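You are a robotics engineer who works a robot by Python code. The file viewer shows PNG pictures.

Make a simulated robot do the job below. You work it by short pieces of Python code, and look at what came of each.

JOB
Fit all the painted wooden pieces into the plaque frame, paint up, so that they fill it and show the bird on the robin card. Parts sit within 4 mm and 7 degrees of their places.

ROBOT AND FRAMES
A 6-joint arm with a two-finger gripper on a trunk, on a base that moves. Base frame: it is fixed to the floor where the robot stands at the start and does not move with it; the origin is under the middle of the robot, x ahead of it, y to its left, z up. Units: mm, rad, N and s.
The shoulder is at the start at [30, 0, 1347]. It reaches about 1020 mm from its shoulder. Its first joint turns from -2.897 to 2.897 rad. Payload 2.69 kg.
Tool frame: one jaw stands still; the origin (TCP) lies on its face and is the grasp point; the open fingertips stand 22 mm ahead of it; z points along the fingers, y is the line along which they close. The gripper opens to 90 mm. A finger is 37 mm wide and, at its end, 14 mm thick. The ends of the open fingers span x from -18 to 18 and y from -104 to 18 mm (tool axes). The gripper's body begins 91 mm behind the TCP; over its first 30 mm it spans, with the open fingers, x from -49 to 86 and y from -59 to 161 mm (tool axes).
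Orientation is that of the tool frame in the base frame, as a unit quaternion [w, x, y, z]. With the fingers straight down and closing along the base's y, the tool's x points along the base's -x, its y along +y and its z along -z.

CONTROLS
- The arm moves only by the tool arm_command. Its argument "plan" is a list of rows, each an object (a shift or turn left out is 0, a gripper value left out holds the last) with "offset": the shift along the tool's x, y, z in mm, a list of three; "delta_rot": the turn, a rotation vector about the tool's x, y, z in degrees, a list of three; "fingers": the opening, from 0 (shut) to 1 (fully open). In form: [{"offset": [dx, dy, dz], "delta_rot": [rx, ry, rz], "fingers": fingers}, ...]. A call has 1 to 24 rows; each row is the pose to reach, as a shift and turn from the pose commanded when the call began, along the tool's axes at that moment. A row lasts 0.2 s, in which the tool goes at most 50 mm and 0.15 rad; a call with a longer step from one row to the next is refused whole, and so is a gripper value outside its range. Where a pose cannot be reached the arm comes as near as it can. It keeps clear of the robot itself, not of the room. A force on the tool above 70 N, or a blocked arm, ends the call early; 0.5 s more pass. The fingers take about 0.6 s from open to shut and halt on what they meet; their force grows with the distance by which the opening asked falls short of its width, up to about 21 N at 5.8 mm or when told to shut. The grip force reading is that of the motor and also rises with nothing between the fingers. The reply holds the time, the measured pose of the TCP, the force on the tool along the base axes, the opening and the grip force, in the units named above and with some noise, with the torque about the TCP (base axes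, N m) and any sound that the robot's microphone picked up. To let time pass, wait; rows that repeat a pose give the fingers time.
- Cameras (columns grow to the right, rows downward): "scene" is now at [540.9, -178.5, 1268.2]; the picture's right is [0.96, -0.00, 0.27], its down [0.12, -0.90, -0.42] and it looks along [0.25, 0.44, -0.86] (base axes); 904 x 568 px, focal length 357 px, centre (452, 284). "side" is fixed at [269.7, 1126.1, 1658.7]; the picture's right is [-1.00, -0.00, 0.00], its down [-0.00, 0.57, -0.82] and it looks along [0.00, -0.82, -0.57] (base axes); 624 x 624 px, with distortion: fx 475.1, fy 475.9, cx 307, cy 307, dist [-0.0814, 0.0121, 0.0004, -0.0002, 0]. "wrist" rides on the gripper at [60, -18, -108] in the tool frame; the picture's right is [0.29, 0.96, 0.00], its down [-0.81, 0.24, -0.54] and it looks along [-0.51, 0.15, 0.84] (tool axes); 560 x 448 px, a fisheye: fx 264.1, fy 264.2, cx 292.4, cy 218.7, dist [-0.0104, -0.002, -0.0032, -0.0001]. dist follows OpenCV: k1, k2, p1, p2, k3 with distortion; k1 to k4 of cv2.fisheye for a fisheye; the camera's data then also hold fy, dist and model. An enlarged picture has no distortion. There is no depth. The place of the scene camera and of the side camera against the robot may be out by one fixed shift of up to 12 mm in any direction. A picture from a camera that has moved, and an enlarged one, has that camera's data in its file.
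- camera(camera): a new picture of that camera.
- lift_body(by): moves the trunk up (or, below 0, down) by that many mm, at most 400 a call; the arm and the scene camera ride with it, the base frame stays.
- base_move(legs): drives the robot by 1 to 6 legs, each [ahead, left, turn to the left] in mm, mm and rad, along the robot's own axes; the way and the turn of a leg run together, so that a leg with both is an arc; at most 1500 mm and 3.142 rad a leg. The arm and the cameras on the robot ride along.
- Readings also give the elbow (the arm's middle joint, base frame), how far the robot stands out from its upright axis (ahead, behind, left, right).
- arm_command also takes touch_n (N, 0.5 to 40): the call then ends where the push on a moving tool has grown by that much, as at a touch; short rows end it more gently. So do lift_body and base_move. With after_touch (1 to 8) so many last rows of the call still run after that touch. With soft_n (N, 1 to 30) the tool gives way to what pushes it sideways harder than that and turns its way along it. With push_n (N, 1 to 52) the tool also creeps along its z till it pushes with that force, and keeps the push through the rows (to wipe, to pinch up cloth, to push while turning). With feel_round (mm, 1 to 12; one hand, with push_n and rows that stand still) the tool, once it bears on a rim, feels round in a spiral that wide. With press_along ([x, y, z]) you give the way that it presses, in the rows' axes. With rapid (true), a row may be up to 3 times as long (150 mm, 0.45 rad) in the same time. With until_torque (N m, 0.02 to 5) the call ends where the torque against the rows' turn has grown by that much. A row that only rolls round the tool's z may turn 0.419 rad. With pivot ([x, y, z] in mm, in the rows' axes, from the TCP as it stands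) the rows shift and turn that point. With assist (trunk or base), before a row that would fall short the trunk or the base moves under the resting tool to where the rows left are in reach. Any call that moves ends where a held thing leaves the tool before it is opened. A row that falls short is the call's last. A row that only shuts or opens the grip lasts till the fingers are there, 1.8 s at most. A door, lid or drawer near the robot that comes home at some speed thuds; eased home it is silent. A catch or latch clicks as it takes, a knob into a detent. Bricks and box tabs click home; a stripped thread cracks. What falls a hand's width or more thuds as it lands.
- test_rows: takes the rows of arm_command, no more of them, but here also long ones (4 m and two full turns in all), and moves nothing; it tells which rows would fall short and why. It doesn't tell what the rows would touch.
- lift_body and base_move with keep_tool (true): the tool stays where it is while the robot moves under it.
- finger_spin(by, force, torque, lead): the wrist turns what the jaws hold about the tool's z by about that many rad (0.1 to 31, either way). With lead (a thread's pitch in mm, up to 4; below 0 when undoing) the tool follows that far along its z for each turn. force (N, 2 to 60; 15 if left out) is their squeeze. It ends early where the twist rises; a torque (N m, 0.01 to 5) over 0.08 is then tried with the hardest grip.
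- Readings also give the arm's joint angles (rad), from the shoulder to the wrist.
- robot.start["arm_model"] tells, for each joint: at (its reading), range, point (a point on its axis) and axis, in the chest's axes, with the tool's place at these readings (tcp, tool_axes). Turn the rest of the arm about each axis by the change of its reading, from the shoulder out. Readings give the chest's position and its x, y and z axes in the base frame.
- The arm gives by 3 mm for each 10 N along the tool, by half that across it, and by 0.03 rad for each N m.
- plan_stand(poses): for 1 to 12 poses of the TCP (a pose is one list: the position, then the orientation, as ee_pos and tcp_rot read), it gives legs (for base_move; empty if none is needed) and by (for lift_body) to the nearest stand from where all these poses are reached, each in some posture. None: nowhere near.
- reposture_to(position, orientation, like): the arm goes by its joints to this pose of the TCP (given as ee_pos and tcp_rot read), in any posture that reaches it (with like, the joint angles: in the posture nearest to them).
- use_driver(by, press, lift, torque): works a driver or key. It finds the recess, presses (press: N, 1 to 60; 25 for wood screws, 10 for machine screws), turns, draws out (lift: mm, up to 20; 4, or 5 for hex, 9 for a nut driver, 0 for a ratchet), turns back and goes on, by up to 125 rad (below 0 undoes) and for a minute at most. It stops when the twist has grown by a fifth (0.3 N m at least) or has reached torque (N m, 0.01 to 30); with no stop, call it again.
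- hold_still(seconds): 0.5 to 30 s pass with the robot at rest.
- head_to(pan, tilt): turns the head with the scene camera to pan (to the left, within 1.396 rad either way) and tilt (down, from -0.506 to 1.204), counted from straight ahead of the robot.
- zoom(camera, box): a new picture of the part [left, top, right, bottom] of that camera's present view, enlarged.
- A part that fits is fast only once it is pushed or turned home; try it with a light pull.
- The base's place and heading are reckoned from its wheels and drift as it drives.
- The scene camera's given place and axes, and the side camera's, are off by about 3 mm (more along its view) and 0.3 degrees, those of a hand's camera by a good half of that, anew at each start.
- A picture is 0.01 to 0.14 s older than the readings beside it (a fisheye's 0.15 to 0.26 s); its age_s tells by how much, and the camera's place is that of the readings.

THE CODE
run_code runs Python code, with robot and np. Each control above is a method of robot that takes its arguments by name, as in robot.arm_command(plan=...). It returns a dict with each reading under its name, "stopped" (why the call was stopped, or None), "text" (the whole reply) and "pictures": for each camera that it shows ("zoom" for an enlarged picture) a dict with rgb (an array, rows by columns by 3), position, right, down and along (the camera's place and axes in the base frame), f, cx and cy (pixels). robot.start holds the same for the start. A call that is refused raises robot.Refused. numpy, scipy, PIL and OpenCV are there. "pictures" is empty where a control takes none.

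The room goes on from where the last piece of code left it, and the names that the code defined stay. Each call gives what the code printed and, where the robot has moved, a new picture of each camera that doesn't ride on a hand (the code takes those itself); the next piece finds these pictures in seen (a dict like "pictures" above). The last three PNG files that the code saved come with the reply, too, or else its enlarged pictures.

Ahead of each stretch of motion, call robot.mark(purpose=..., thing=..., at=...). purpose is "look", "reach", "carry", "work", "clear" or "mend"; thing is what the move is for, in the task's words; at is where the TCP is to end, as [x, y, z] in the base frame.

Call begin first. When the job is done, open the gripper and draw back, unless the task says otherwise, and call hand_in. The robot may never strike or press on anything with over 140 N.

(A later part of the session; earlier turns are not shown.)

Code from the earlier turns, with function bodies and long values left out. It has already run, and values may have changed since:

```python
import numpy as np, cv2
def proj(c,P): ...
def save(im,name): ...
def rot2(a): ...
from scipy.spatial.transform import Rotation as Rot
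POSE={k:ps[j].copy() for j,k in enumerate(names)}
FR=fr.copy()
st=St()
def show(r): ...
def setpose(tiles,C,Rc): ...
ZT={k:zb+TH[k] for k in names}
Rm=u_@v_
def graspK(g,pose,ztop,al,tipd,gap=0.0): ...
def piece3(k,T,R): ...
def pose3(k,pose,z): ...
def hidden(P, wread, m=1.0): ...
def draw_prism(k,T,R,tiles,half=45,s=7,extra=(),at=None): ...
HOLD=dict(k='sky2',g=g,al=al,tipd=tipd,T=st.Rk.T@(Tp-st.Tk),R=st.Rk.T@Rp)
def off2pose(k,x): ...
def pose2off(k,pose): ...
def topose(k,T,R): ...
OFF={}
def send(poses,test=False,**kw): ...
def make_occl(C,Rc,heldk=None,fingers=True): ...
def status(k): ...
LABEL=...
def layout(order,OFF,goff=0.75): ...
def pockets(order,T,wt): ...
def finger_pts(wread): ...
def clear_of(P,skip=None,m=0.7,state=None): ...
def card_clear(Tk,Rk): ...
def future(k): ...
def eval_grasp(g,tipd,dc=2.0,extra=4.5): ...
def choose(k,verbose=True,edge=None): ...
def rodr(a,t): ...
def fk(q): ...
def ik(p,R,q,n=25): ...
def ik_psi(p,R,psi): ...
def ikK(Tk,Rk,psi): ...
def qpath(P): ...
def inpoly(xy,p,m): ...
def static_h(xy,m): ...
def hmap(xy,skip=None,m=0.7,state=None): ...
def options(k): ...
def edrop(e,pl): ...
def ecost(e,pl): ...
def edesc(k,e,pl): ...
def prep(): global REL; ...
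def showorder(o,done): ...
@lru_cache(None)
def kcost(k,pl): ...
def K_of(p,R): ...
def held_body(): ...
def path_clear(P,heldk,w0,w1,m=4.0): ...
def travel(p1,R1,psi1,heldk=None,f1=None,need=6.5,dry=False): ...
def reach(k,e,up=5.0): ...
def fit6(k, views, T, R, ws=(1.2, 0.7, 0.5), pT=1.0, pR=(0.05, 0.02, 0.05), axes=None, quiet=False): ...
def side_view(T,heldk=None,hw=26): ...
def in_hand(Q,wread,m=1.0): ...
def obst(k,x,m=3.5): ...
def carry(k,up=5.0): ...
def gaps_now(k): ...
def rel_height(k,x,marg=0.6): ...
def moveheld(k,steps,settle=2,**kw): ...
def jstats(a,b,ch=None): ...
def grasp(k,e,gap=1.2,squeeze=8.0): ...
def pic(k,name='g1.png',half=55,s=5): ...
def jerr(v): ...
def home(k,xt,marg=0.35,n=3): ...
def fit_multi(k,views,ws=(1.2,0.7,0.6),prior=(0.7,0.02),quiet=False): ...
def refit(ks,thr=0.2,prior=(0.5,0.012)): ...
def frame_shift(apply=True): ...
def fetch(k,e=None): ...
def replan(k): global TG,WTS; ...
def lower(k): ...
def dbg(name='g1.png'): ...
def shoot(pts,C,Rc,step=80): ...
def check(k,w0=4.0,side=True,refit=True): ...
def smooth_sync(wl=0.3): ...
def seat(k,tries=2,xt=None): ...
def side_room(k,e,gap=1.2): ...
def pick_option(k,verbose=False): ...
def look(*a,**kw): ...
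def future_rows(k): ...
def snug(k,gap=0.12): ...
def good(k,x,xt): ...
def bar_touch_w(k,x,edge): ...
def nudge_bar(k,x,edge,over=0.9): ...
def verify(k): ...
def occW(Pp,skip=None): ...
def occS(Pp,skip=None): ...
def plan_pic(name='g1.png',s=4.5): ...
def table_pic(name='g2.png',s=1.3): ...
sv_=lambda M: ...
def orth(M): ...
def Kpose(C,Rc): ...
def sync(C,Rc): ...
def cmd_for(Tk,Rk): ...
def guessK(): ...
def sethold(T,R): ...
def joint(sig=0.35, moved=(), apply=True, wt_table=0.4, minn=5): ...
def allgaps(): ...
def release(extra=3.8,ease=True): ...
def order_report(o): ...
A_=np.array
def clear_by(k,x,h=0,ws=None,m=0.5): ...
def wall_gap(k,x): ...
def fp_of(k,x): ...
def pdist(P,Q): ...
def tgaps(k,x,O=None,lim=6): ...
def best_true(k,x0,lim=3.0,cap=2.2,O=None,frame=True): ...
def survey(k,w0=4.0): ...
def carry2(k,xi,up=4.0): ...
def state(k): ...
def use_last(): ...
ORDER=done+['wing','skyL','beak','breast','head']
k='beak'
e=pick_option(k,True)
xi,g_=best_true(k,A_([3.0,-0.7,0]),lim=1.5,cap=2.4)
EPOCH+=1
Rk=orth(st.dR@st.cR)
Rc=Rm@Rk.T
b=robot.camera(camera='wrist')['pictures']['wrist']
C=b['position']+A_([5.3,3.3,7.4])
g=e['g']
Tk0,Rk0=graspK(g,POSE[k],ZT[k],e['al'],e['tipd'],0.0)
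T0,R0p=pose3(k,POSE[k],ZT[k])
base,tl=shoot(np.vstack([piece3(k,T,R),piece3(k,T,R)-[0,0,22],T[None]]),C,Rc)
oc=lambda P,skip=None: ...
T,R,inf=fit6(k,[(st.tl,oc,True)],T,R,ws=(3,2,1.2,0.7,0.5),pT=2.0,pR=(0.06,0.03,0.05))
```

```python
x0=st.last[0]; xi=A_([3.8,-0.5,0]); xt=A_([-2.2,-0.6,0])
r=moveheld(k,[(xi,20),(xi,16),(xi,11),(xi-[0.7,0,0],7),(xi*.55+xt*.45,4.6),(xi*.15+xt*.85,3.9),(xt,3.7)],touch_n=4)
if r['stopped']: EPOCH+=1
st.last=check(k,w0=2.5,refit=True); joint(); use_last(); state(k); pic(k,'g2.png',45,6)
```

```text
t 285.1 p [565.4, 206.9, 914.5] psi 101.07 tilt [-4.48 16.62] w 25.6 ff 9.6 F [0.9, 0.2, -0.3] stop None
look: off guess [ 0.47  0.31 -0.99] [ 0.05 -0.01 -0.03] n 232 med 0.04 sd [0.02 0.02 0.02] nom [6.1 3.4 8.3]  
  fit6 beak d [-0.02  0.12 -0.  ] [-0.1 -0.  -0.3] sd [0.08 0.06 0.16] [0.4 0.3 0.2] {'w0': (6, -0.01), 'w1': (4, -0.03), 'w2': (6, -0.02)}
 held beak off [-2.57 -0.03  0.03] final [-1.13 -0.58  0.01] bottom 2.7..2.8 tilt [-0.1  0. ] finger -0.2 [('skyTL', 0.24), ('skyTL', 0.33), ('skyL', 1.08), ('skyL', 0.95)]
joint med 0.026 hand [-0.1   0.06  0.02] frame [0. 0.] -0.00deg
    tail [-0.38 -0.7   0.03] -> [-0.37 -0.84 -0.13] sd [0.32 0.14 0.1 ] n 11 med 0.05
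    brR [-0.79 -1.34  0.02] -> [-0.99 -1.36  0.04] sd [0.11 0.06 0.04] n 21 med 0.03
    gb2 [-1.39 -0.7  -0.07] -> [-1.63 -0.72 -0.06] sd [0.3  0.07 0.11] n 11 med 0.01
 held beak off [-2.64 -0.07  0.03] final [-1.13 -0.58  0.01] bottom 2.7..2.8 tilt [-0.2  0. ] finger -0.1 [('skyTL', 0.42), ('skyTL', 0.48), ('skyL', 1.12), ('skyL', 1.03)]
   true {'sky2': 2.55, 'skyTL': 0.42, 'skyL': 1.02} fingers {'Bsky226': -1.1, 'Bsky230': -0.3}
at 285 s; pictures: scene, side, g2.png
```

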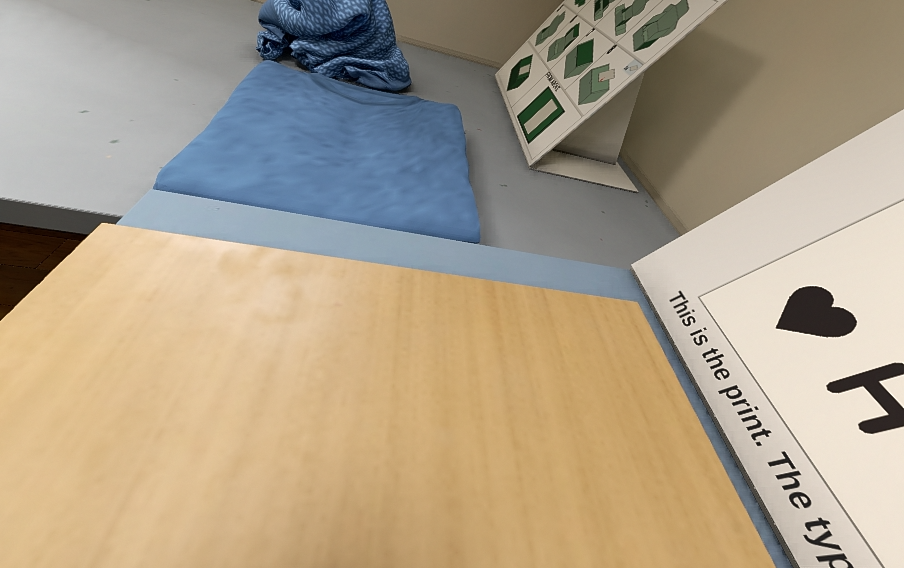

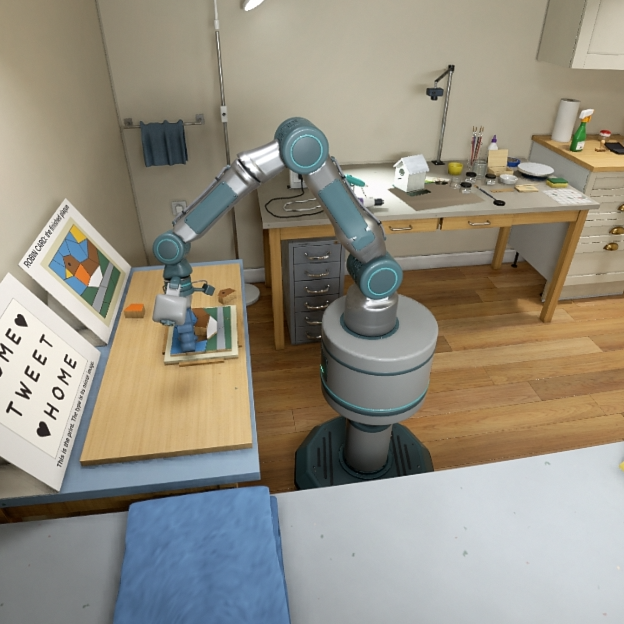

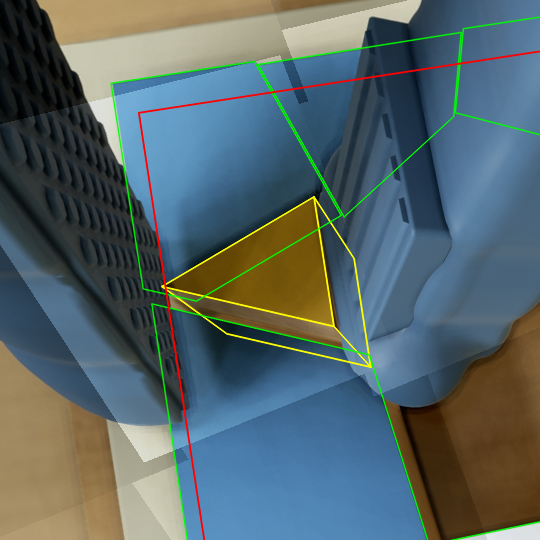

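```python
print(release(4.0)); pic(k,'g3.png',45,6); print(tgaps(k,OFF[k]))
TG,WTS=layout(ORDER,OFF); print(pockets(ORDER,TG,WTS),{j:TG[j].round(1).tolist() for j in ORDER if j not in OFF})
k='breast'; e=pick_option(k,True); print(e['dr'])
for s in (0,2,4,6,9): print(s,best_true(k,A_([0.3,s,0.]),lim=0.8,cap=3))
print({j:OFF[j].round(2).tolist() for j in OFF})
```

```text
t 286.1 p [565.2, 206.4, 912.7] psi 101.06 tilt [-4.59 16.5 ] w 29.6 ff 0.0 F [0.2, -0.5, -0.3] stop None
look: off guess [-0.07  0.53 -0.4 ] [-0.03  0.06 -0.  ] n 232 med 0.04 sd [0.02 0.02 0.03] nom [5.9 4.1 7. ] {'skyL': (22, 0.22)} 
  fit beak d [-0.56  0.34] -0.95deg sd [0.03 0.03] 0.17 {'w0': (6, -0.01), 'w1': (4, -0.02), 'w2': (6, -0.01)}
joint med 0.026 hand [ 0.03 -0.02 -0.02] frame [0. 0.] -0.00deg
    skyL [ 0.41 -1.8  -0.08] -> [ 0.13 -1.82 -0.06] sd [0.07 0.08 0.08] n 23 med 0.02
  placed beak off [-3.04 -0.56 -0.48] target [-1.13 -0.58  0.01] gaps [('skyTL', 0.57), ('skyTL', 1.13), ('skyL', 0.43), ('skyL', 0.85)]
  shift on release [-0.39 -0.49 -0.51]
  lie: dz -0.50 tilt [-0.5 -0.2] med 0.01 n 16
True
{'sky2': 3.16, 'skyTL': 0.59, 'skyL': 0.42}
{'head': np.float64(1.43)} {'breast': [0.4, -1.6, -0.0], 'head': [-0.0, -0.8, -0.0]}
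breast: e1F side3 s20 w34.9 xc11 com0 marg3 tip17 lean0 pick9.0 card49 drop9.5 psi 91>12  room 5 cost 9.7
breast: e3 side3 s28 w34.9 xc11 com-0 marg3 tip17 lean0 pick9.0 card43 drop9.5 psi 88>9  room 5 cost 9.7
breast: e3 side3 s26 w34.8 xc11 com2 marg3 tip17 lean0 pick9.0 card41 drop9.5 psi 88>9  room 5 cost 9.8
breast: e1F side3 s18 w35.0 xc11 com-2 marg3 tip17 lean0 pick9.0 card50 drop9.5 psi 91>12  room 5 cost 9.8
breast: e3 side3 s30 w35.0 xc11 com-2 marg3 tip17 lean0 pick9.0 card45 drop9.5 psi 88>9  room 5 cost 9.8
breast: e1F side3 s22 w34.8 xc11 com2 marg3 tip17 lean0 pick9.0 card47 drop9.5 psi 91>12  room 5 cost 9.8
{'': np.float64(-8.5), 'head': np.float64(15.5), 'belly': np.float64(9.514812349872386), 'grL': np.float64(3.514812349872386), 'brL': np.float64(-2.4899419630203283), 'brR': np.float64(-5.7433779293334055)}
0 (array([ 0.51821209,  0.80087842, -0.05373867]), {'grL': 3.64, 'belly': 3.14, 'skyBig': 1.49, 'wing': 1.48, 'skyL': 1.41, 'beak': 4.4})
2 (array([ 0.3146363 ,  2.23962193, -0.05710029]), {'grL': 4.96, 'belly': 4.59, 'skyBig': 1.43, 'wing': 2.13, 'skyL': 1.43, 'beak': 4.17})
4 (array([ 0.02416417,  4.22608172, -0.05715015]), {'skyBig': 1.45, 'wing': 3.04, 'skyL': 1.45, 'beak': 3.85})
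6 (array([-0.19306828,  6.30541939,  0.14958459]), {'skyBig': 1.47, 'wing': 3.86, 'skyL': 1.48, 'beak': 3.49})
9 (array([-0.50373414,  9.11591692,  0.43842441]), {'skyBig': 1.52, 'wing': 4.94, 'skyL': 1.53, 'beak': 2.98})
{'sky2': [-0.68, -0.01, 0.19], 'gb3': [0.42, -0.6, -0.04], 'skyTL': [-0.72, 0.66, 0.1], 'gb1': [-0.77, -0.69, -0.04], 'gb2': [-1.56, -0.71, -0.08], 'brL': [-0.76, -1.24, -0.07], 'brR': [-1.07, -1.37, 0.04], 'grR': [0.69, -1.94, -0.02], 'skyTri': [1.34, 0.67, 0.04], 'sun': [0.63, -0.1, -0.1], 'sky3': [-1.01, 0.62, -0.08], 'grL': [-0.51, -1.91, -0.07], 'belly': [-1.41, -1.9, -0.06], 'skyTail': [0.73, -0.06, 0.03], 'tail': [-0.38, -0.89, -0.18], 'skyBig': [1.31, 0.7, -0.17], 'wing': [0.53, -2.05, -0.02], 'skyL': [0.13, -1.82, -0.06], 'beak': [-3.04, -0.56, -0.48]}
at 286 s; pictures: scene, side, g3.png
```

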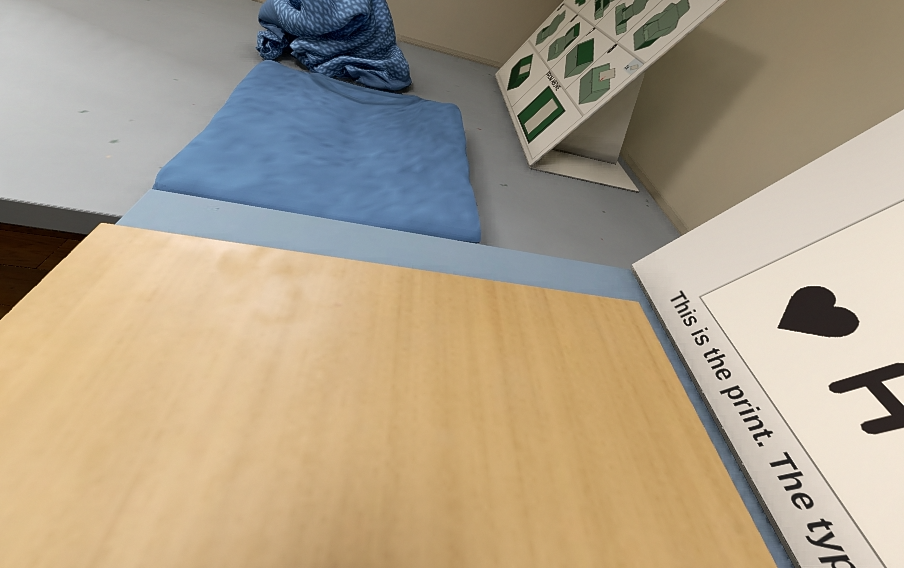

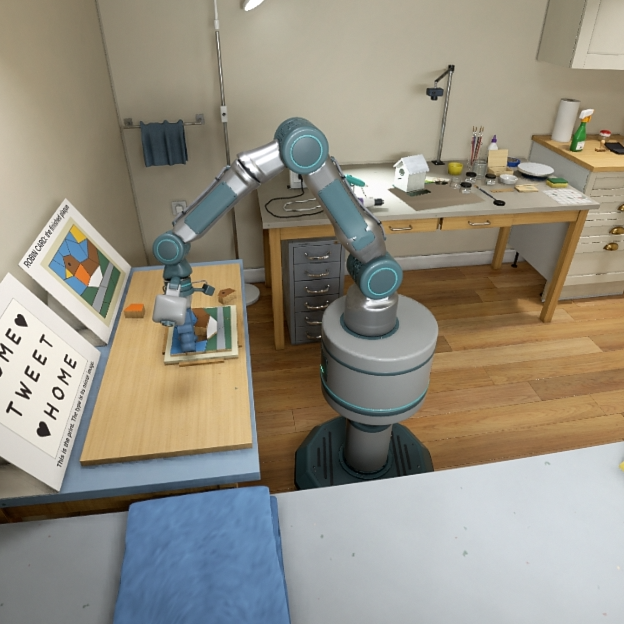

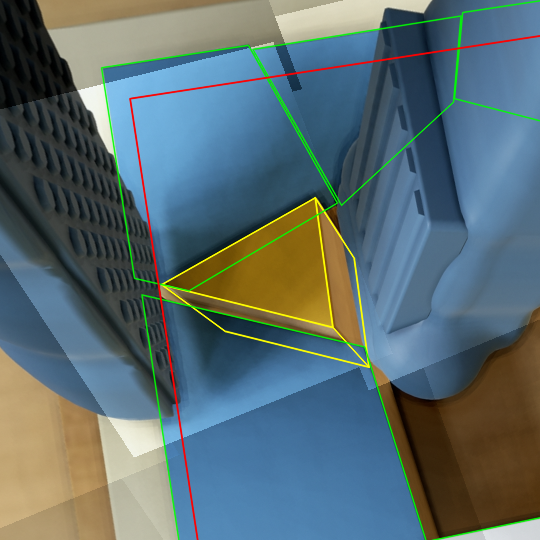

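```python
T,R=pose3('beak',POSE['beak'],ZT['beak']); print(((piece3('beak',T,R)-st.Tk)@st.Rk).round(2))
Fp,Bp=finger_pts(st.w); print(clear_of(st.Tk+Fp@st.Rk.T,'beak',0.5),clear_of(st.Tk+Bp@st.Rk.T,'beak',0.5))
ud=np.append(rot2(FR[0])@[1,0],0); print(ud)
for d in (1,2,3): print(d,clear_of(st.Tk+ud*d+[0,0,0.5]+Fp@st.Rk.T,'beak',0.5),clear_of(st.Tk+ud*d+[0,0,0.5]+Bp@st.Rk.T,'beak',0.5))
u=proj(st.base,piece3('beak',T,R)[0]); zt=robot.zoom(camera='wrist',box=[u[0]-45,u[1]-40,u[0]+30,u[1]+35])['pictures']['zoom']; save(zt['rgb'],'g1.png')
```

```text
[[ -2.96   0.98  17.36]
 [  9.69 -24.45   9.77]
 [-12.05 -25.7    8.93]]
2.602432580946015 -0.6469046946745038
[ 0.15132629 -0.98848387  0.        ]
1 3.102432580946015 -0.14690469467450384
2 3.102432580946015 1.072654694796256
3 3.102432580946015 1.5871693442602464
at 286 s; pictures: g1.png
```

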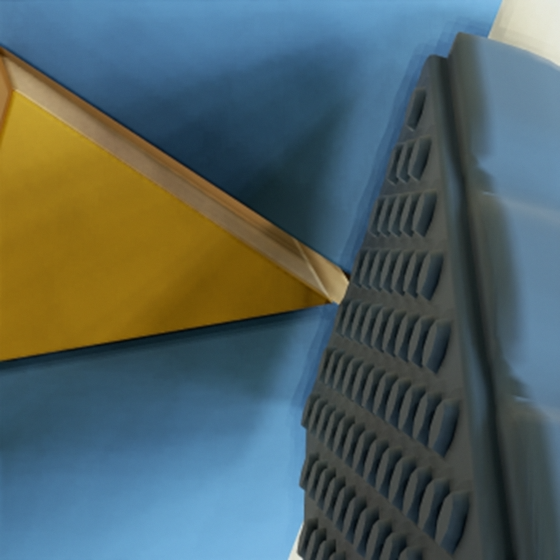

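```python
xi=A_([0.1,3.5,-0.05]); print(tgaps(k,xi))
reach(k,e); survey(k); grasp(k,e); pic(k,'g1.png')
```

```text
{'belly': 5.86, 'skyBig': 1.48, 'wing': 2.74, 'skyL': 1.41, 'beak': 3.93}
travel rows 9 rapid False dpsi -10 zc+17 clear 8.7 card 60 q6min 0.91 lim 0.72
t 288.6 p [755.3, 46.0, 922.3] psi 91.26 tilt [-0.12  0.11] w 38.5 ff 0.0 F [-0.3, -0.1, 0.5] stop None
look: off guess [-1.41 -0.18  0.43] [ 0.03  0.46 -0.07] n 143 med 0.04 sd [0.04 0.02 0.07] nom [5.1 3.4 6.9]  
  flat breast d [-0.01 -0.03] 0.06deg sd [0.02 0.02] 0.08 {0: (8, 0.01), 1: (8, -0.02), 2: (8, 0.02), 3: (9, -0.01)}
t 291.0 p [757.7, 45.2, 898.5] psi 91.15 tilt [0.23 0.12] w 34.1 ff 10.1 F [-0.2, 0.0, 0.9] stop None
  expected w 34.8
look: off guess [ 0.13  0.01 -1.1 ] [ 0.03  0.06 -0.07] n 80 med 0.04 sd [0.08 0.09 0.42] nom [6.1 3.  7.9]  
  K err [-0.13  0.    1.1 ] dz -1.10
  flat breast d [-0.23  0.09] 0.38deg sd [0.02 0.03] 0.09 {0: (8, -0.0), 1: (8, -0.0), 2: (8, -0.01), 3: (2, -0.06)}
  fit6 breast d [-0.22 -0.01  0.44] [ 0.5 -0.3 -0. ] sd [0.07 0.04 0.14] [0.4 0.1 0.1] {'w0': (8, 0.03), 'w1': (8, 0.03), 'w2': (8, -0.02), 'w3': (2, 0.03), 'wb0': (8, -0.07), 's0': (8, -0.39)}
  in K [[25.2, 1.9, 3.2], [21.4, -33.6, 2.8], [-14.0, -33.4, 2.5], [-26.8, -0.5, 2.8]]
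at 291 s; pictures: scene, side, g1.png
```

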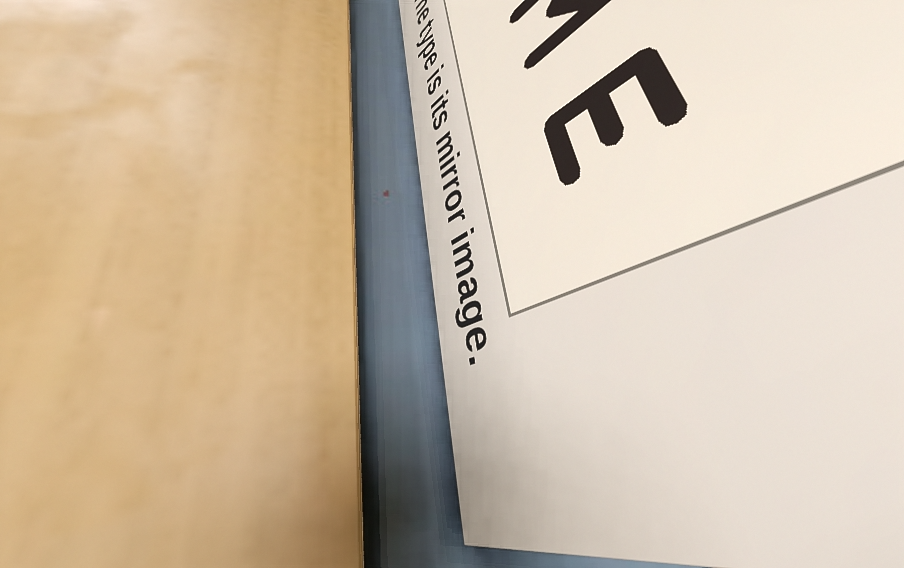

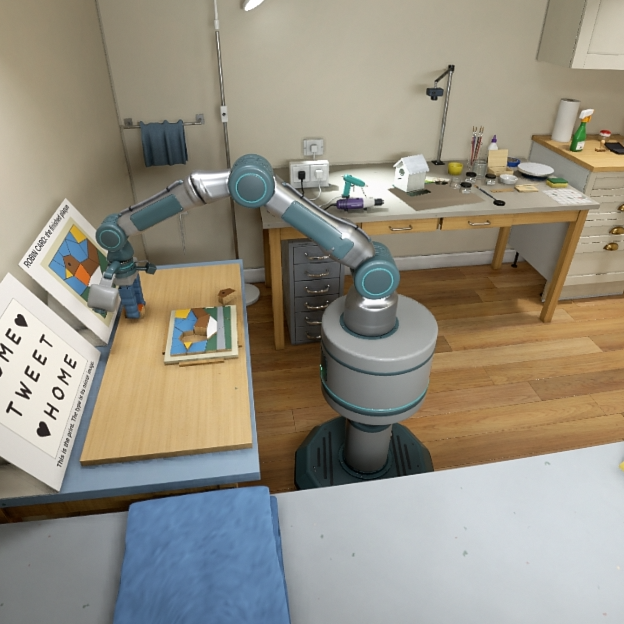

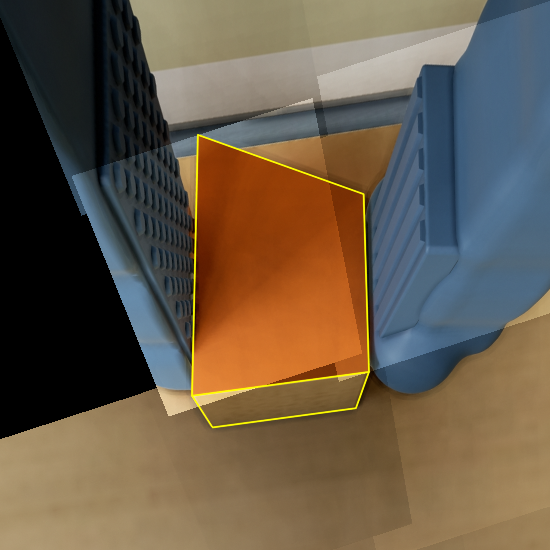

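```python
carry2(k,xi,up=3.5); st.last=check(k,w0=5.0); joint(); state(k); pic(k,'g2.png')
for x in (xi,(0.3,0,0),(0.3,-2.2,0)): print(clear_by(k,x,0))
```

```text
insert at [ 0.1   3.5  -0.05] hover 31.5
travel rows 13 rapid False dpsi -79 zc+42 clear 7.3 card 51 q6min 0.92 lim 0.72
t 294.1 p [569.2, 159.0, 935.9] psi 11.61 tilt [0.86 0.33] w 34.1 ff 10.1 F [-0.5, 0.1, 0.1] stop None
look: off guess [ 0.33  2.21 -0.3 ] [-0.16 -0.35  0.34] n 277 med 0.06 sd [0.02 0.02 0.02] nom [3.9 2.8 7.7]  
  fit6 breast d [ 0.15  0.01 -0.28] [0.1 0.3 0. ] sd [0.04 0.03 0.09] [0.3 0.1 0.1] {'w0': (8, 0.01), 'w1': (8, 0.01), 'w2': (8, -0.0), 'w3': (2, 0.03), 'wb0': (8, 0.02), 's0': (8, -0.09), 's2': (7, 0.1), 's3': (3, -0.15)}
 held breast off [-2.12  4.28  0.11] final [ 0.35 -1.61 -0.04] bottom 31.3..31.5 tilt [-0.2 -0.1] finger 20.9 [('skyL', -0.56), ('skyL', -0.75), ('wing', 5.06), ('wing', 5.21), ('belly', 6.65), ('belly', 6.84)]
joint med 0.030 hand [-0.03  0.06 -0.01] frame [0. 0.] 0.00deg
    sun [ 0.63 -0.1  -0.1 ] -> [ 0.68  0.06 -0.08] sd [0.05 0.08 0.06] n 15 med 0.02
    wing [ 0.53 -2.05 -0.02] -> [ 0.34 -1.82 -0.08] sd [0.09 0.09 0.1 ] n 17 med 0.03
    tail [-0.38 -0.89 -0.18] -> [-0.3  -0.79  0.12] sd [0.1  0.08 0.06] n 29 med 0.02
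 held breast off [-2.15  4.27  0.13] final [ 0.35 -1.61 -0.04] bottom 31.3..31.5 tilt [-0.2 -0.1] finger 20.9 [('skyL', -0.54), ('skyL', -0.63), ('wing', 4.79), ('wing', 5.04), ('belly', 6.63), ('belly', 6.84)]
   true {'skyBig': 3.66, 'wing': 4.8, 'skyL': -0.6, 'beak': 1.49} fingers {}
{'BgrL34': -3.0, 'Bbelly34': -10.3, 'Bwing34': -12.9, 'BgrL38': -4.0, 'Bbelly38': -10.4, 'Bwing38': -7.7}
{'BgrL34': -3.9, 'Bbelly34': -10.3, 'Bwing34': -7.7, 'BgrL38': -4.3, 'Bbelly38': -10.4}
{'BgrL34': -3.9, 'Bbelly34': -10.3, 'BbrL38': 1.6, 'BgrL38': -4.3, 'Bbelly38': -10.4}
at 294 s; pictures: scene, side, g2.png
```

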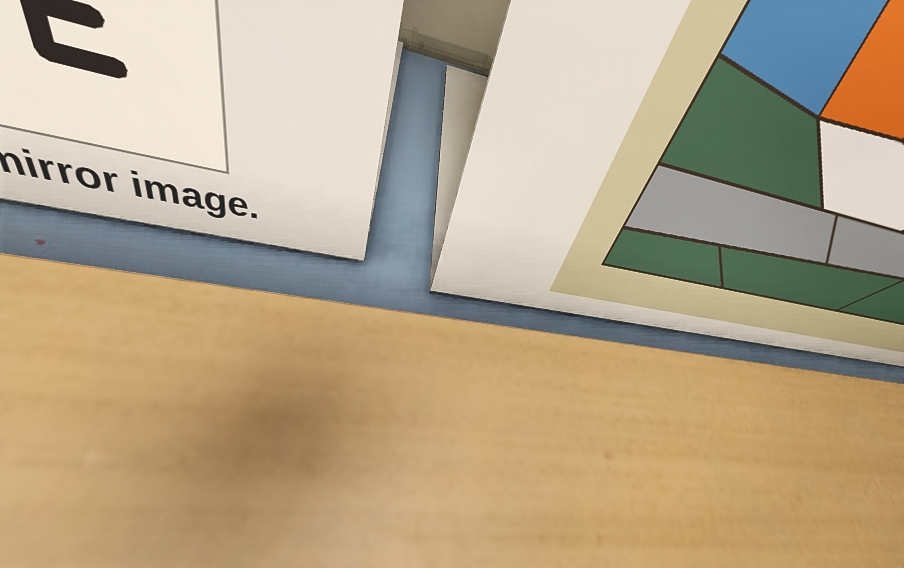

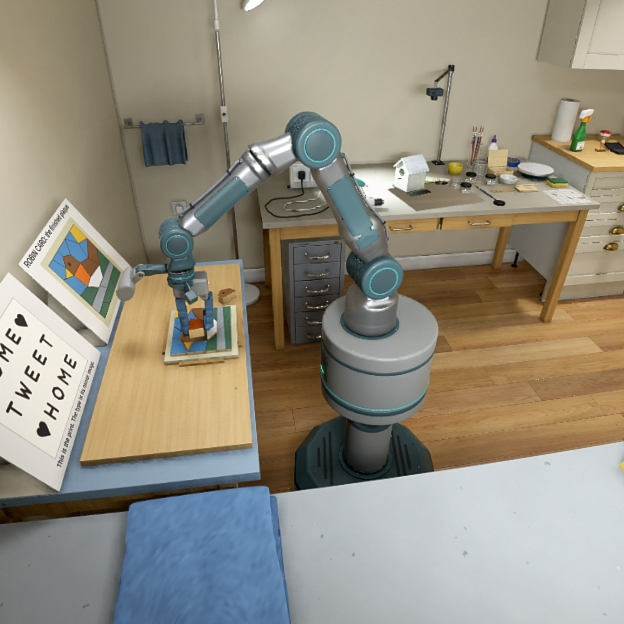

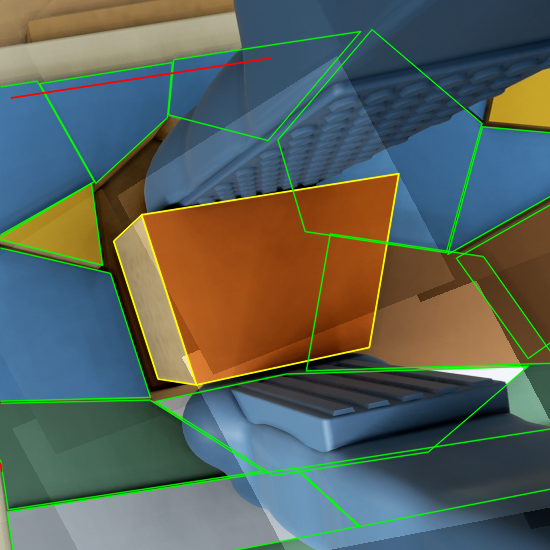

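```python
xi=A_([-0.1,2.6,-0.05]); print(tgaps(k,xi)); x0=st.last[0]
r=moveheld(k,[(x0*.45+xi*.55,30.7),(xi,28.5),(xi,24),(xi,20),(xi,17.8)],touch_n=4)
if r['stopped']: EPOCH+=1
st.last=check(k,w0=2,refit=False); joint(); use_last(); state(k)
```

```text
{'grL': 5.21, 'belly': 4.97, 'skyBig': 1.78, 'wing': 2.4, 'skyL': 1.14, 'beak': 3.67}
t 295.8 p [568.7, 156.0, 920.9] psi 11.03 tilt [0.78 0.4 ] w 34.1 ff 10.2 F [-0.6, -0.4, -0.4] stop None
look: off guess [-0.4  -0.37  1.04] [ 0.14 -0.09 -0.15] n 277 med 0.04 sd [0.02 0.01 0.02] nom [2.7 1.6 8.5] {'head': (9, 0.26)} 
 held breast off [ 0.1   2.2  -0.13] final [ 0.35 -1.61 -0.04] bottom 18.7..18.9 tilt [-0.1 -0.1] finger 8.4 [('skyL', 1.23), ('skyL', 1.44), ('wing', 2.1), ('wing', 2.04), ('belly', 4.61), ('belly', 4.53)]
joint med 0.032 hand [ 0.04 -0.02 -0.01] frame [-0. -0.] -0.00deg
    grL [-0.45 -1.89 -0.07] -> [-0.84 -1.82 -0.1 ] sd [0.05 0.06 0.05] n 16 med 0.02
 held breast off [ 0.12  2.23 -0.13] final [ 0.35 -1.61 -0.04] bottom 18.7..18.9 tilt [-0.1 -0.1] finger 8.4 [('skyL', 1.22), ('skyL', 1.41), ('wing', 2.11), ('wing', 2.03), ('belly', 4.63), ('belly', 4.55)]
   true {'grL': 4.94, 'belly': 4.56, 'skyBig': 1.6, 'wing': 2.05, 'skyL': 1.23, 'beak': 3.91} fingers {}
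at 296 s; pictures: scene, side, 4212_zoom.png, 4213_zoom.png, 4214_zoom.png
```

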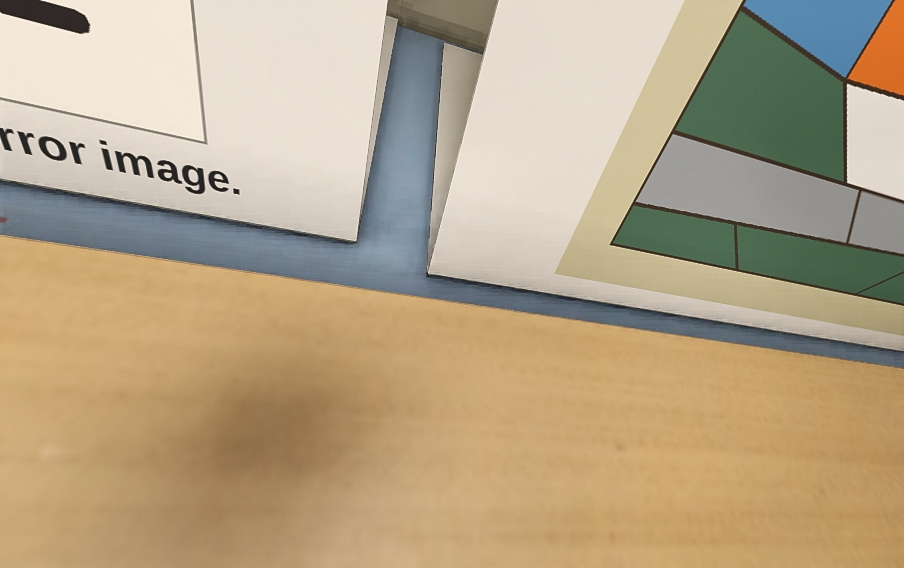

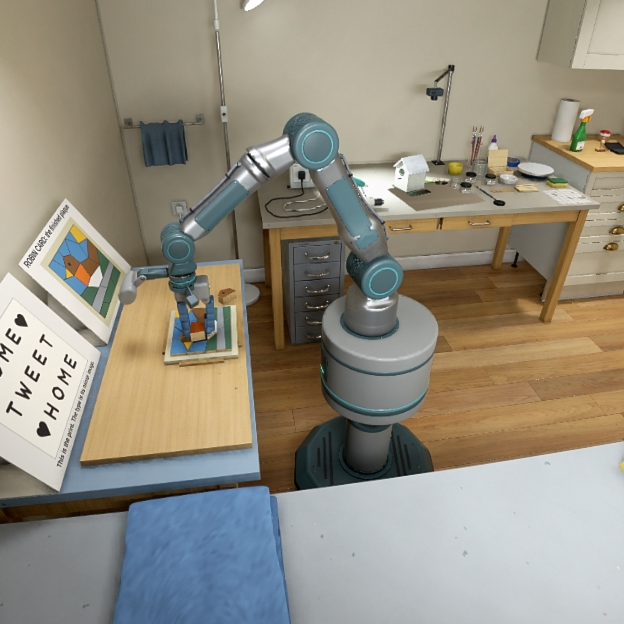

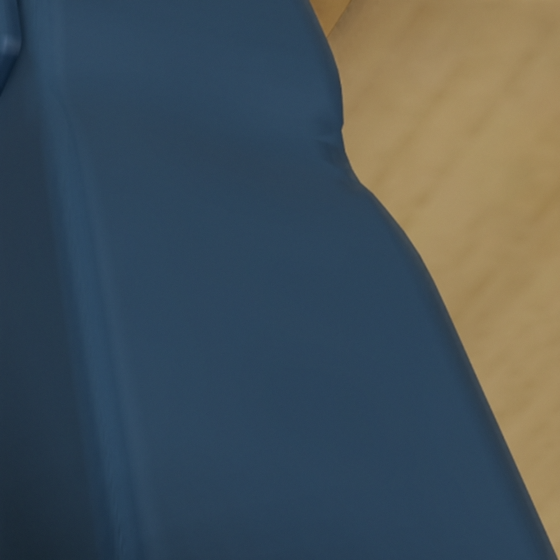

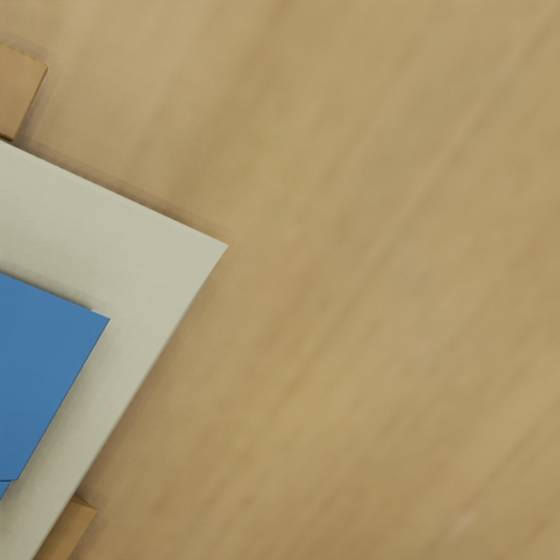

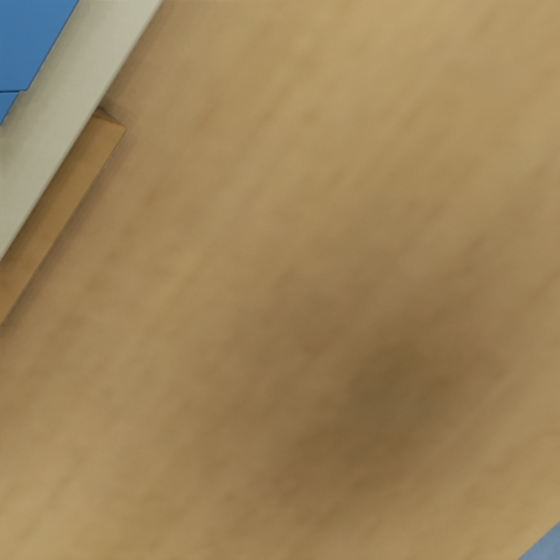

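```python
xa=A_([0.3,2.1,-0.05]); xt=A_([0.2,-1.8,0])
r=moveheld(k,[(xa,17.2),(xa,14.8),(xa*.7+xt*.3,13.6),(xa*.3+xt*.7,12.4),(xt,11.4)],touch_n=4)
if r['stopped']: EPOCH+=1
st.last=check(k,w0=2,refit=False); joint(); use_last(); state(k); pic(k,'g2.png')
```

```text
t 297.5 p [563.9, 156.1, 913.8] psi 11.12 tilt [0.22 0.27] w 34.1 ff 9.8 F [-0.1, 0.0, -0.3] stop None
look: off guess [ 0.14 -0.22 -0.5 ] [ 0.15 -0.11 -0.24] n 275 med 0.03 sd [0.01 0.01 0.02] nom [2.7 1.5 8.2] {'head': (7, 0.26), 'belly': (5, 0.49)} 
 held breast off [ 0.3  -1.63 -0.13] final [ 0.35 -1.61 -0.04] bottom 10.8..11.0 tilt [-0.1 -0.1] finger 0.4 [('skyL', 0.8), ('skyL', 0.98), ('wing', 0.72), ('wing', 0.64), ('belly', 0.77), ('belly', 0.69)]
joint med 0.027 hand [ 0.05  0.02 -0.  ] frame [-0. -0.] 0.00deg
 held breast off [ 0.29 -1.59 -0.13] final [ 0.35 -1.61 -0.04] bottom 10.8..11.0 tilt [-0.1 -0.1] finger 0.4 [('skyL', 0.82), ('skyL', 0.99), ('wing', 0.8), ('wing', 0.7), ('belly', 0.17), ('belly', 0.23)]
   true {'grL': 1.62, 'belly': 0.17, 'skyBig': 3.39, 'wing': 0.7, 'skyL': 0.82, 'beak': 4.41} fingers {'Bbelly34': 0.6, 'Bbelly38': 0.5}
at 297 s; pictures: scene, side, g2.png
```

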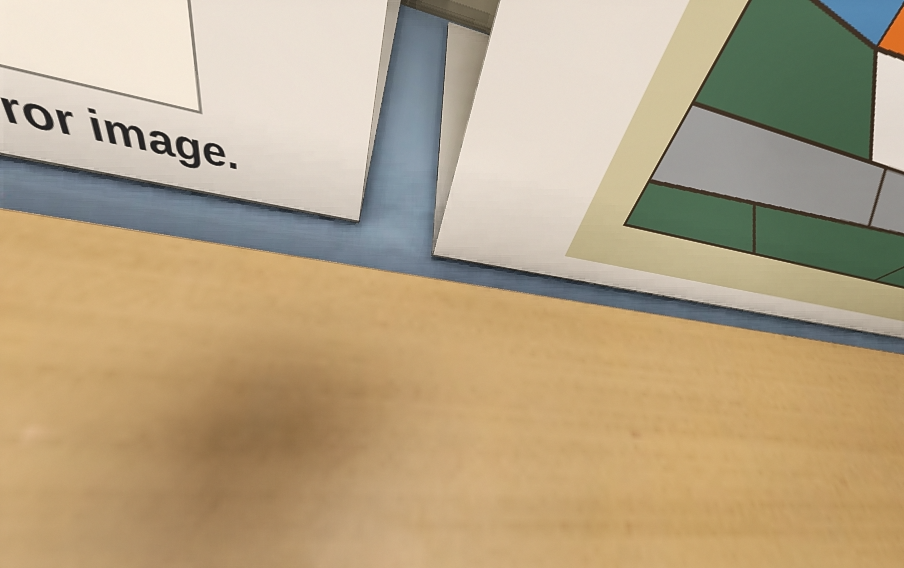

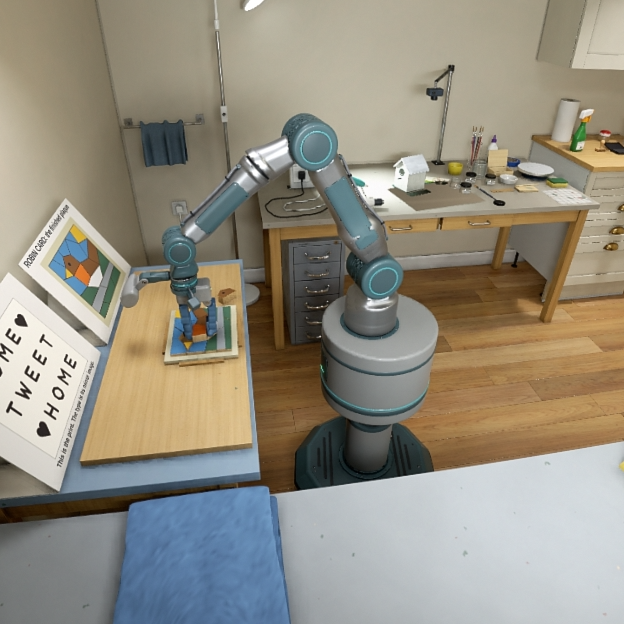

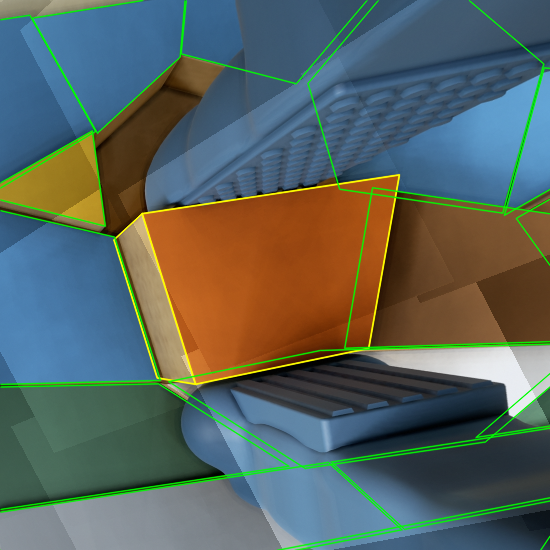

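```python
print(OFF['belly']); OFF['belly']=A_([-1.3,-1.9,-0.06]); POSE['belly']=off2pose('belly',OFF['belly'])
print(release(4.2)); pic(k,'g3.png'); print(tgaps(k,OFF[k]))
k='head'; TG,WTS=layout(ORDER,OFF); print(best_true(k,A_([0,-0.7,0.]))); e=pick_option(k,True); print(e['dr'])
print({j:OFF[j].round(2).tolist() for j in OFF})
```

```text
[-1.07050875 -1.439807   -0.1831309 ]
t 298.6 p [564.7, 156.5, 916.4] psi 11.03 tilt [0.63 0.22] w 37.9 ff 0.1 F [1.6, 0.3, 0.9] stop None
look: off guess [-0.68 -0.16 -0.72] [-0.09  0.14 -0.02] n 272 med 0.05 sd [0.02 0.01 0.02] nom [4.  2.9 7.8] {'skyL': (12, 0.26), 'belly': (12, 0.33)} 
  fit breast d [-2.01  0.47] 1.66deg sd [0.03 0.08] 0.21 {'w0': (2, 0.26), 'w1': (7, 0.01)}
joint med 0.032 hand [ 0.02 -0.01 -0.  ] frame [ 0. -0.] -0.00deg
    skyL [ 0.02 -1.81  0.02] -> [-0.77 -1.91 -0.01] sd [0.04 0.07 0.05] n 33 med 0.02
    breast [-0.48 -3.51  0.75] -> [-0.55 -2.75  0.33] sd [0.15 0.11 0.12] n 6 med 0.46
    wing [ 0.42 -1.76 -0.04] -> [ 0.69 -1.92  0.16] sd [0.09 0.08 0.06] n 31 med 0.04
    belly [-1.3  -1.9  -0.06] -> [-1.21 -1.79  0.34] sd [0.19 0.08 0.08] n 5 med 0.03
  placed breast off [-0.55 -2.75  0.33] target [ 0.35 -1.61 -0.04] gaps [('skyL', 0.88), ('skyL', 0.47), ('wing', 1.5), ('wing', 1.7), ('belly', -0.08), ('belly', -0.09)]
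  shift on release [-0.84 -1.15  0.45]
  lie: dz 5.99 tilt [ 0.1 -3.1] med 0.03 n 27
False
{'grL': 0.21, 'belly': -0.1, 'skyBig': 4.57, 'wing': 1.51, 'skyL': 0.48, 'beak': 4.34}
(array([ 0.00412498, -1.16551094,  0.05782597]), {'sky2': 1.91, 'skyTL': 2.52, 'sky3': 1.81, 'skyBig': 2.03, 'wing': 1.91, 'skyL': 1.84, 'beak': 3.38, 'breast': 1.93})
head: e1 vert0 s24 w37.0 xc-1 com1 marg13 tip5.5 lean14 pick10.2 card285 drop8.0 psi 139>189  room 5 cost 8.4
head: e1 vert0 s22 w37.0 xc1 com3 marg13 tip5.5 lean14 pick10.2 card284 drop8.0 psi 139>189  room 5 cost 8.5
head: e1 vert0 s26 w37.0 xc-3 com-1 marg11 tip5.5 lean14 pick10.2 card287 drop8.0 psi 139>189  room 5 cost 8.5
head: e1 vert0 s20 w37.0 xc3 com5 marg11 tip5.5 lean14 pick10.2 card283 drop8.0 psi 139>189  room 5 cost 8.7
head: e1 vert0 s28 w37.0 xc-5 com-3 marg9 tip5.5 lean14 pick10.2 card288 drop8.0 psi 139>189  room 5 cost 9.0
head: e2F side8 s20 w51.4 xc11 com1 marg3 tip5.5 lean11 pick11.1 card240 drop8.0 psi 57>107  room 5 cost 9.0
{'': np.float64(-2.3350560096228037), 'sky2': np.float64(6.1044393967792985), 'sky3': np.float64(6.1044393967792985), 'breast': np.float64(8.01110954977787)}
{'sky2': [-0.85, -0.09, 0.17], 'gb3': [0.42, -0.6, -0.04], 'skyTL': [-0.57, 0.54, 0.21], 'gb1': [-0.79, -0.69, 0.03], 'gb2': [-1.48, -0.69, -0.07], 'brL': [-0.75, -1.25, -0.06], 'brR': [-0.84, -1.24, -0.0], 'grR': [0.78, -1.81, 0.05], 'skyTri': [1.34, 0.67, 0.04], 'sun': [0.59, 0.15, -0.06], 'sky3': [-1.08, 0.66, -0.08], 'grL': [-0.83, -1.85, -0.1], 'belly': [-1.21, -1.79, 0.34], 'skyTail': [0.7, 0.09, 0.12], 'tail': [-0.14, -0.62, 0.17], 'skyBig': [1.22, 0.74, -0.02], 'wing': [0.69, -1.92, 0.16], 'skyL': [-0.77, -1.91, -0.01], 'beak': [-2.94, -0.53, -0.46], 'breast': [-0.55, -2.75, 0.33]}
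at 299 s; pictures: scene, side, g3.png
```

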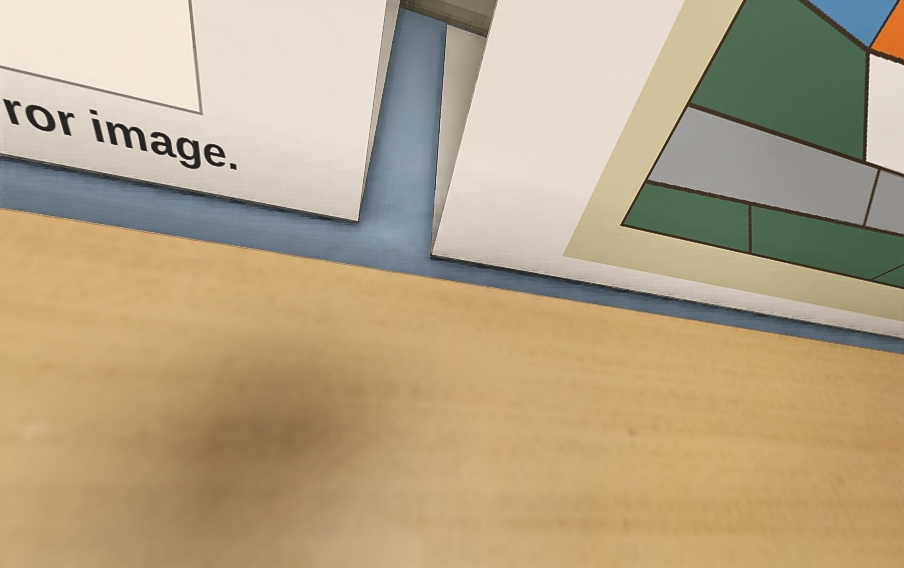

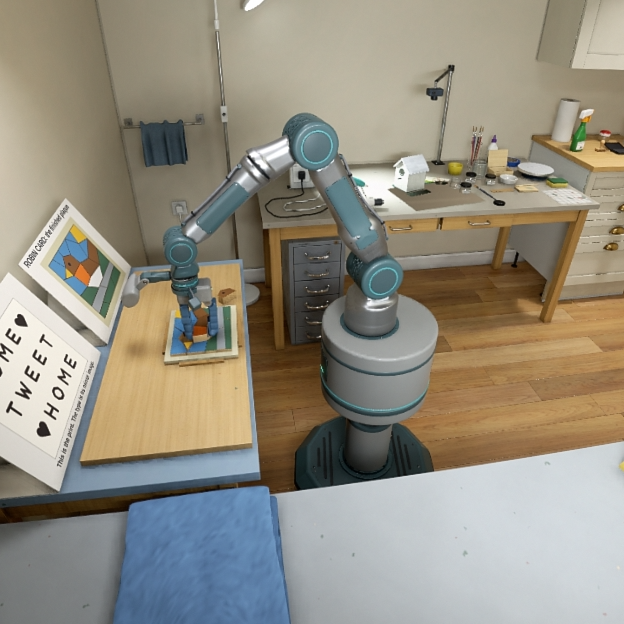

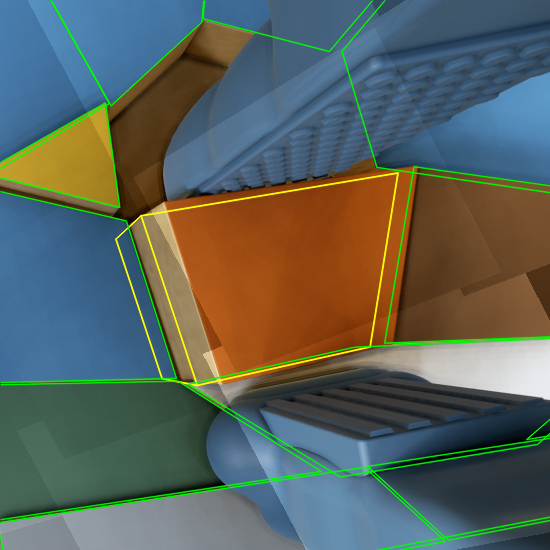

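```python
k='breast'; OFF[k]=A_([0.0,-2.4,0]); POSE[k]=off2pose(k,OFF[k]); T,R=pose3(k,POSE[k],ZT[k]); sv=side_view(T+[0,0,6],k)
best=None
for dz in (5,8,10):
    T2,R2,inf=fit6(k,[(st.tl,occW,True),(sv[0],sv[1],True)],T+[0,0,dz],R,ws=(2.5,1.5,0.8,0.6),pT=3,pR=(0.06,0.06,0.03))
    if inf and (best is None or inf['n']/(inf['med']+0.03)>best[0]): best=(inf['n']/(inf['med']+0.03),T2,R2)
_,T2,R2=best; print((piece3(k,T2,R2)[:,2]-ZT[k]).round(1),np.degrees(R2[:2,2]).round(1),pose2off(k,topose(k,T2-R2[:,2]*26,R2)).round(2),((piece3(k,T2,R2)-st.Tk)@st.Rk).round(1))
save(np.hstack([draw_prism(k,T2,R2,st.tl,45,6),draw_prism(k,T2,R2,sv[0],45,6)]),'g1.png')
```

```text
fit6 breast d [-0.99 -0.42  1.63] [ 1.1 -2.4 -1.6] sd [0.16 0.03 0.14] [0.4 0.5 0.1] {'w1': (8, 0.06), 'w2': (8, -0.02), 'w3': (4, 0.01), 'wb0': (7, -0.21), 's1': (8, -0.46), 's2': (6, -0.11), 's3': (5, 0.22)}
  fit6 breast d [-2.96 -0.4   4.84] [-2.6  3.5 -1.7] sd [0.08 0.04 0.17] [0.4 0.2 0.1] {'w0': (8, 0.0), 'w1': (8, 0.21), 'w2': (8, -0.14), 'w3': (3, 0.04), 'wb0': (8, -0.29), 's1': (8, -0.45), 's2': (3, 0.25), 's3': (4, 0.16)}
  fit6 breast d [-2.56 -0.41  5.42] [-2.9  2.9 -1. ] sd [0.06 0.04 0.16] [0.5 0.1 0.1] {'w0': (8, 0.0), 'w1': (8, 0.04), 'w2': (2, -0.46), 'w3': (5, -0.01), 'wb0': (8, -0.07), 's1': (8, -0.38), 's2': (4, -0.24), 's3': (5, 0.06)}
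[6.6 4.6 2.9 3.9] [-2.3 -3.4] [ 1.2  -1.44  0.52] [[ 23.5   0.8   6.3]
 [ 19.  -34.6   8. ]
 [-16.4 -33.5   9.6]
 [-28.5  -0.4   8.9]]
at 299 s; pictures: g1.png
```

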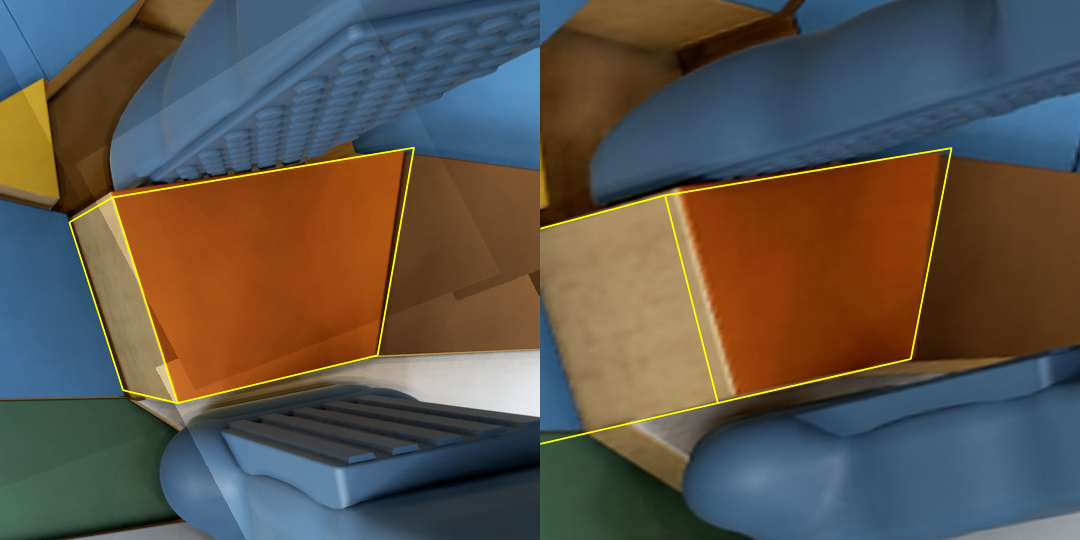

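```python
vd=np.append(rot2(FR[0])@[0,1],0); p0=st.cp.copy(); R0c=st.cR.copy()
robot.mark(purpose='clear',thing=LABEL[k],at=(p0+vd*2+[0,0,8]).round(0).tolist())
r=send([(p0+vd*a_+[0,0,b_],R0c,None) for a_,b_ in ((1.2,0.2),(2.0,1.0),(2.2,4),(2.2,8),(2.2,8),(2.2,8))]); show(r)
OFF[k]=A_([0.0,-2.0,0]); POSE[k]=off2pose(k,OFF[k]); look(skip=[k],w0=1.5)
o=fit_multi(k,[(st.tl,st.oc)],ws=(2.5,1.5,1.0,0.6),prior=(1.5,0.04)); POSE[k]=o[0]; OFF[k]=pose2off(k,o[0]); joint(moved=[k]); status(k)
T,R=pose3(k,POSE[k],ZT[k]); sv=side_view(T,None); T2,R2,inf=fit6(k,[(st.tl,st.oc,False),sv[:2]+(False,)],T,R,ws=(1.0,0.6),pT=1.5,pR=(0.06,0.06,0.03))
save(np.hstack([draw_prism(k,T,R,st.tl,45,6),draw_prism(k,T,R,sv[0],45,6)]),'g1.png')
```

```text
t 299.9 p [565.9, 157.2, 923.3] psi 11.03 tilt [0.63 0.22] w 37.9 ff 0.1 F [0.5, -0.4, -0.2] stop None
look: off guess [-0.09  0.12  0.06] [ 0.06  0.05 -0.14] n 296 med 0.04 sd [0.02 0.01 0.02] nom [4.5 2.6 6.9]  
  fit breast d [0.09 0.74] 0.58deg sd [0.02 0.02] 0.07 {'w0': (8, 0.05), 'w1': (8, -0.01), 'w2': (8, 0.05), 'w3': (12, 0.02)}
joint med 0.031 hand [-0.06 -0.01  0.  ] frame [ 0. -0.] -0.00deg
    wing [ 0.69 -1.92  0.16] -> [ 0.72 -2.08  0.3 ] sd [0.05 0.06 0.05] n 39 med 0.03
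  placed breast off [-0.72 -1.84  0.3 ] target [-0.55 -2.75  0.33] gaps [('skyL', 0.88), ('skyL', 0.45), ('wing', 2.13), ('wing', 2.14), ('belly', 0.85), ('belly', 0.81)]
  fit6 breast d [ 0.04  0.01 -0.06] [ 0.2 -0.2  0. ] sd [0.05 0.02 0.09] [0.3 0.1 0.1] {'w0': (8, 0.0), 'w1': (8, -0.01), 'w2': (8, 0.0), 'w3': (12, 0.01), 's0': (8, 0.01), 's1': (4, 0.09), 's2': (7, 0.08), 's3': (12, -0.0)}
at 300 s; pictures: scene, side, g1.png
```

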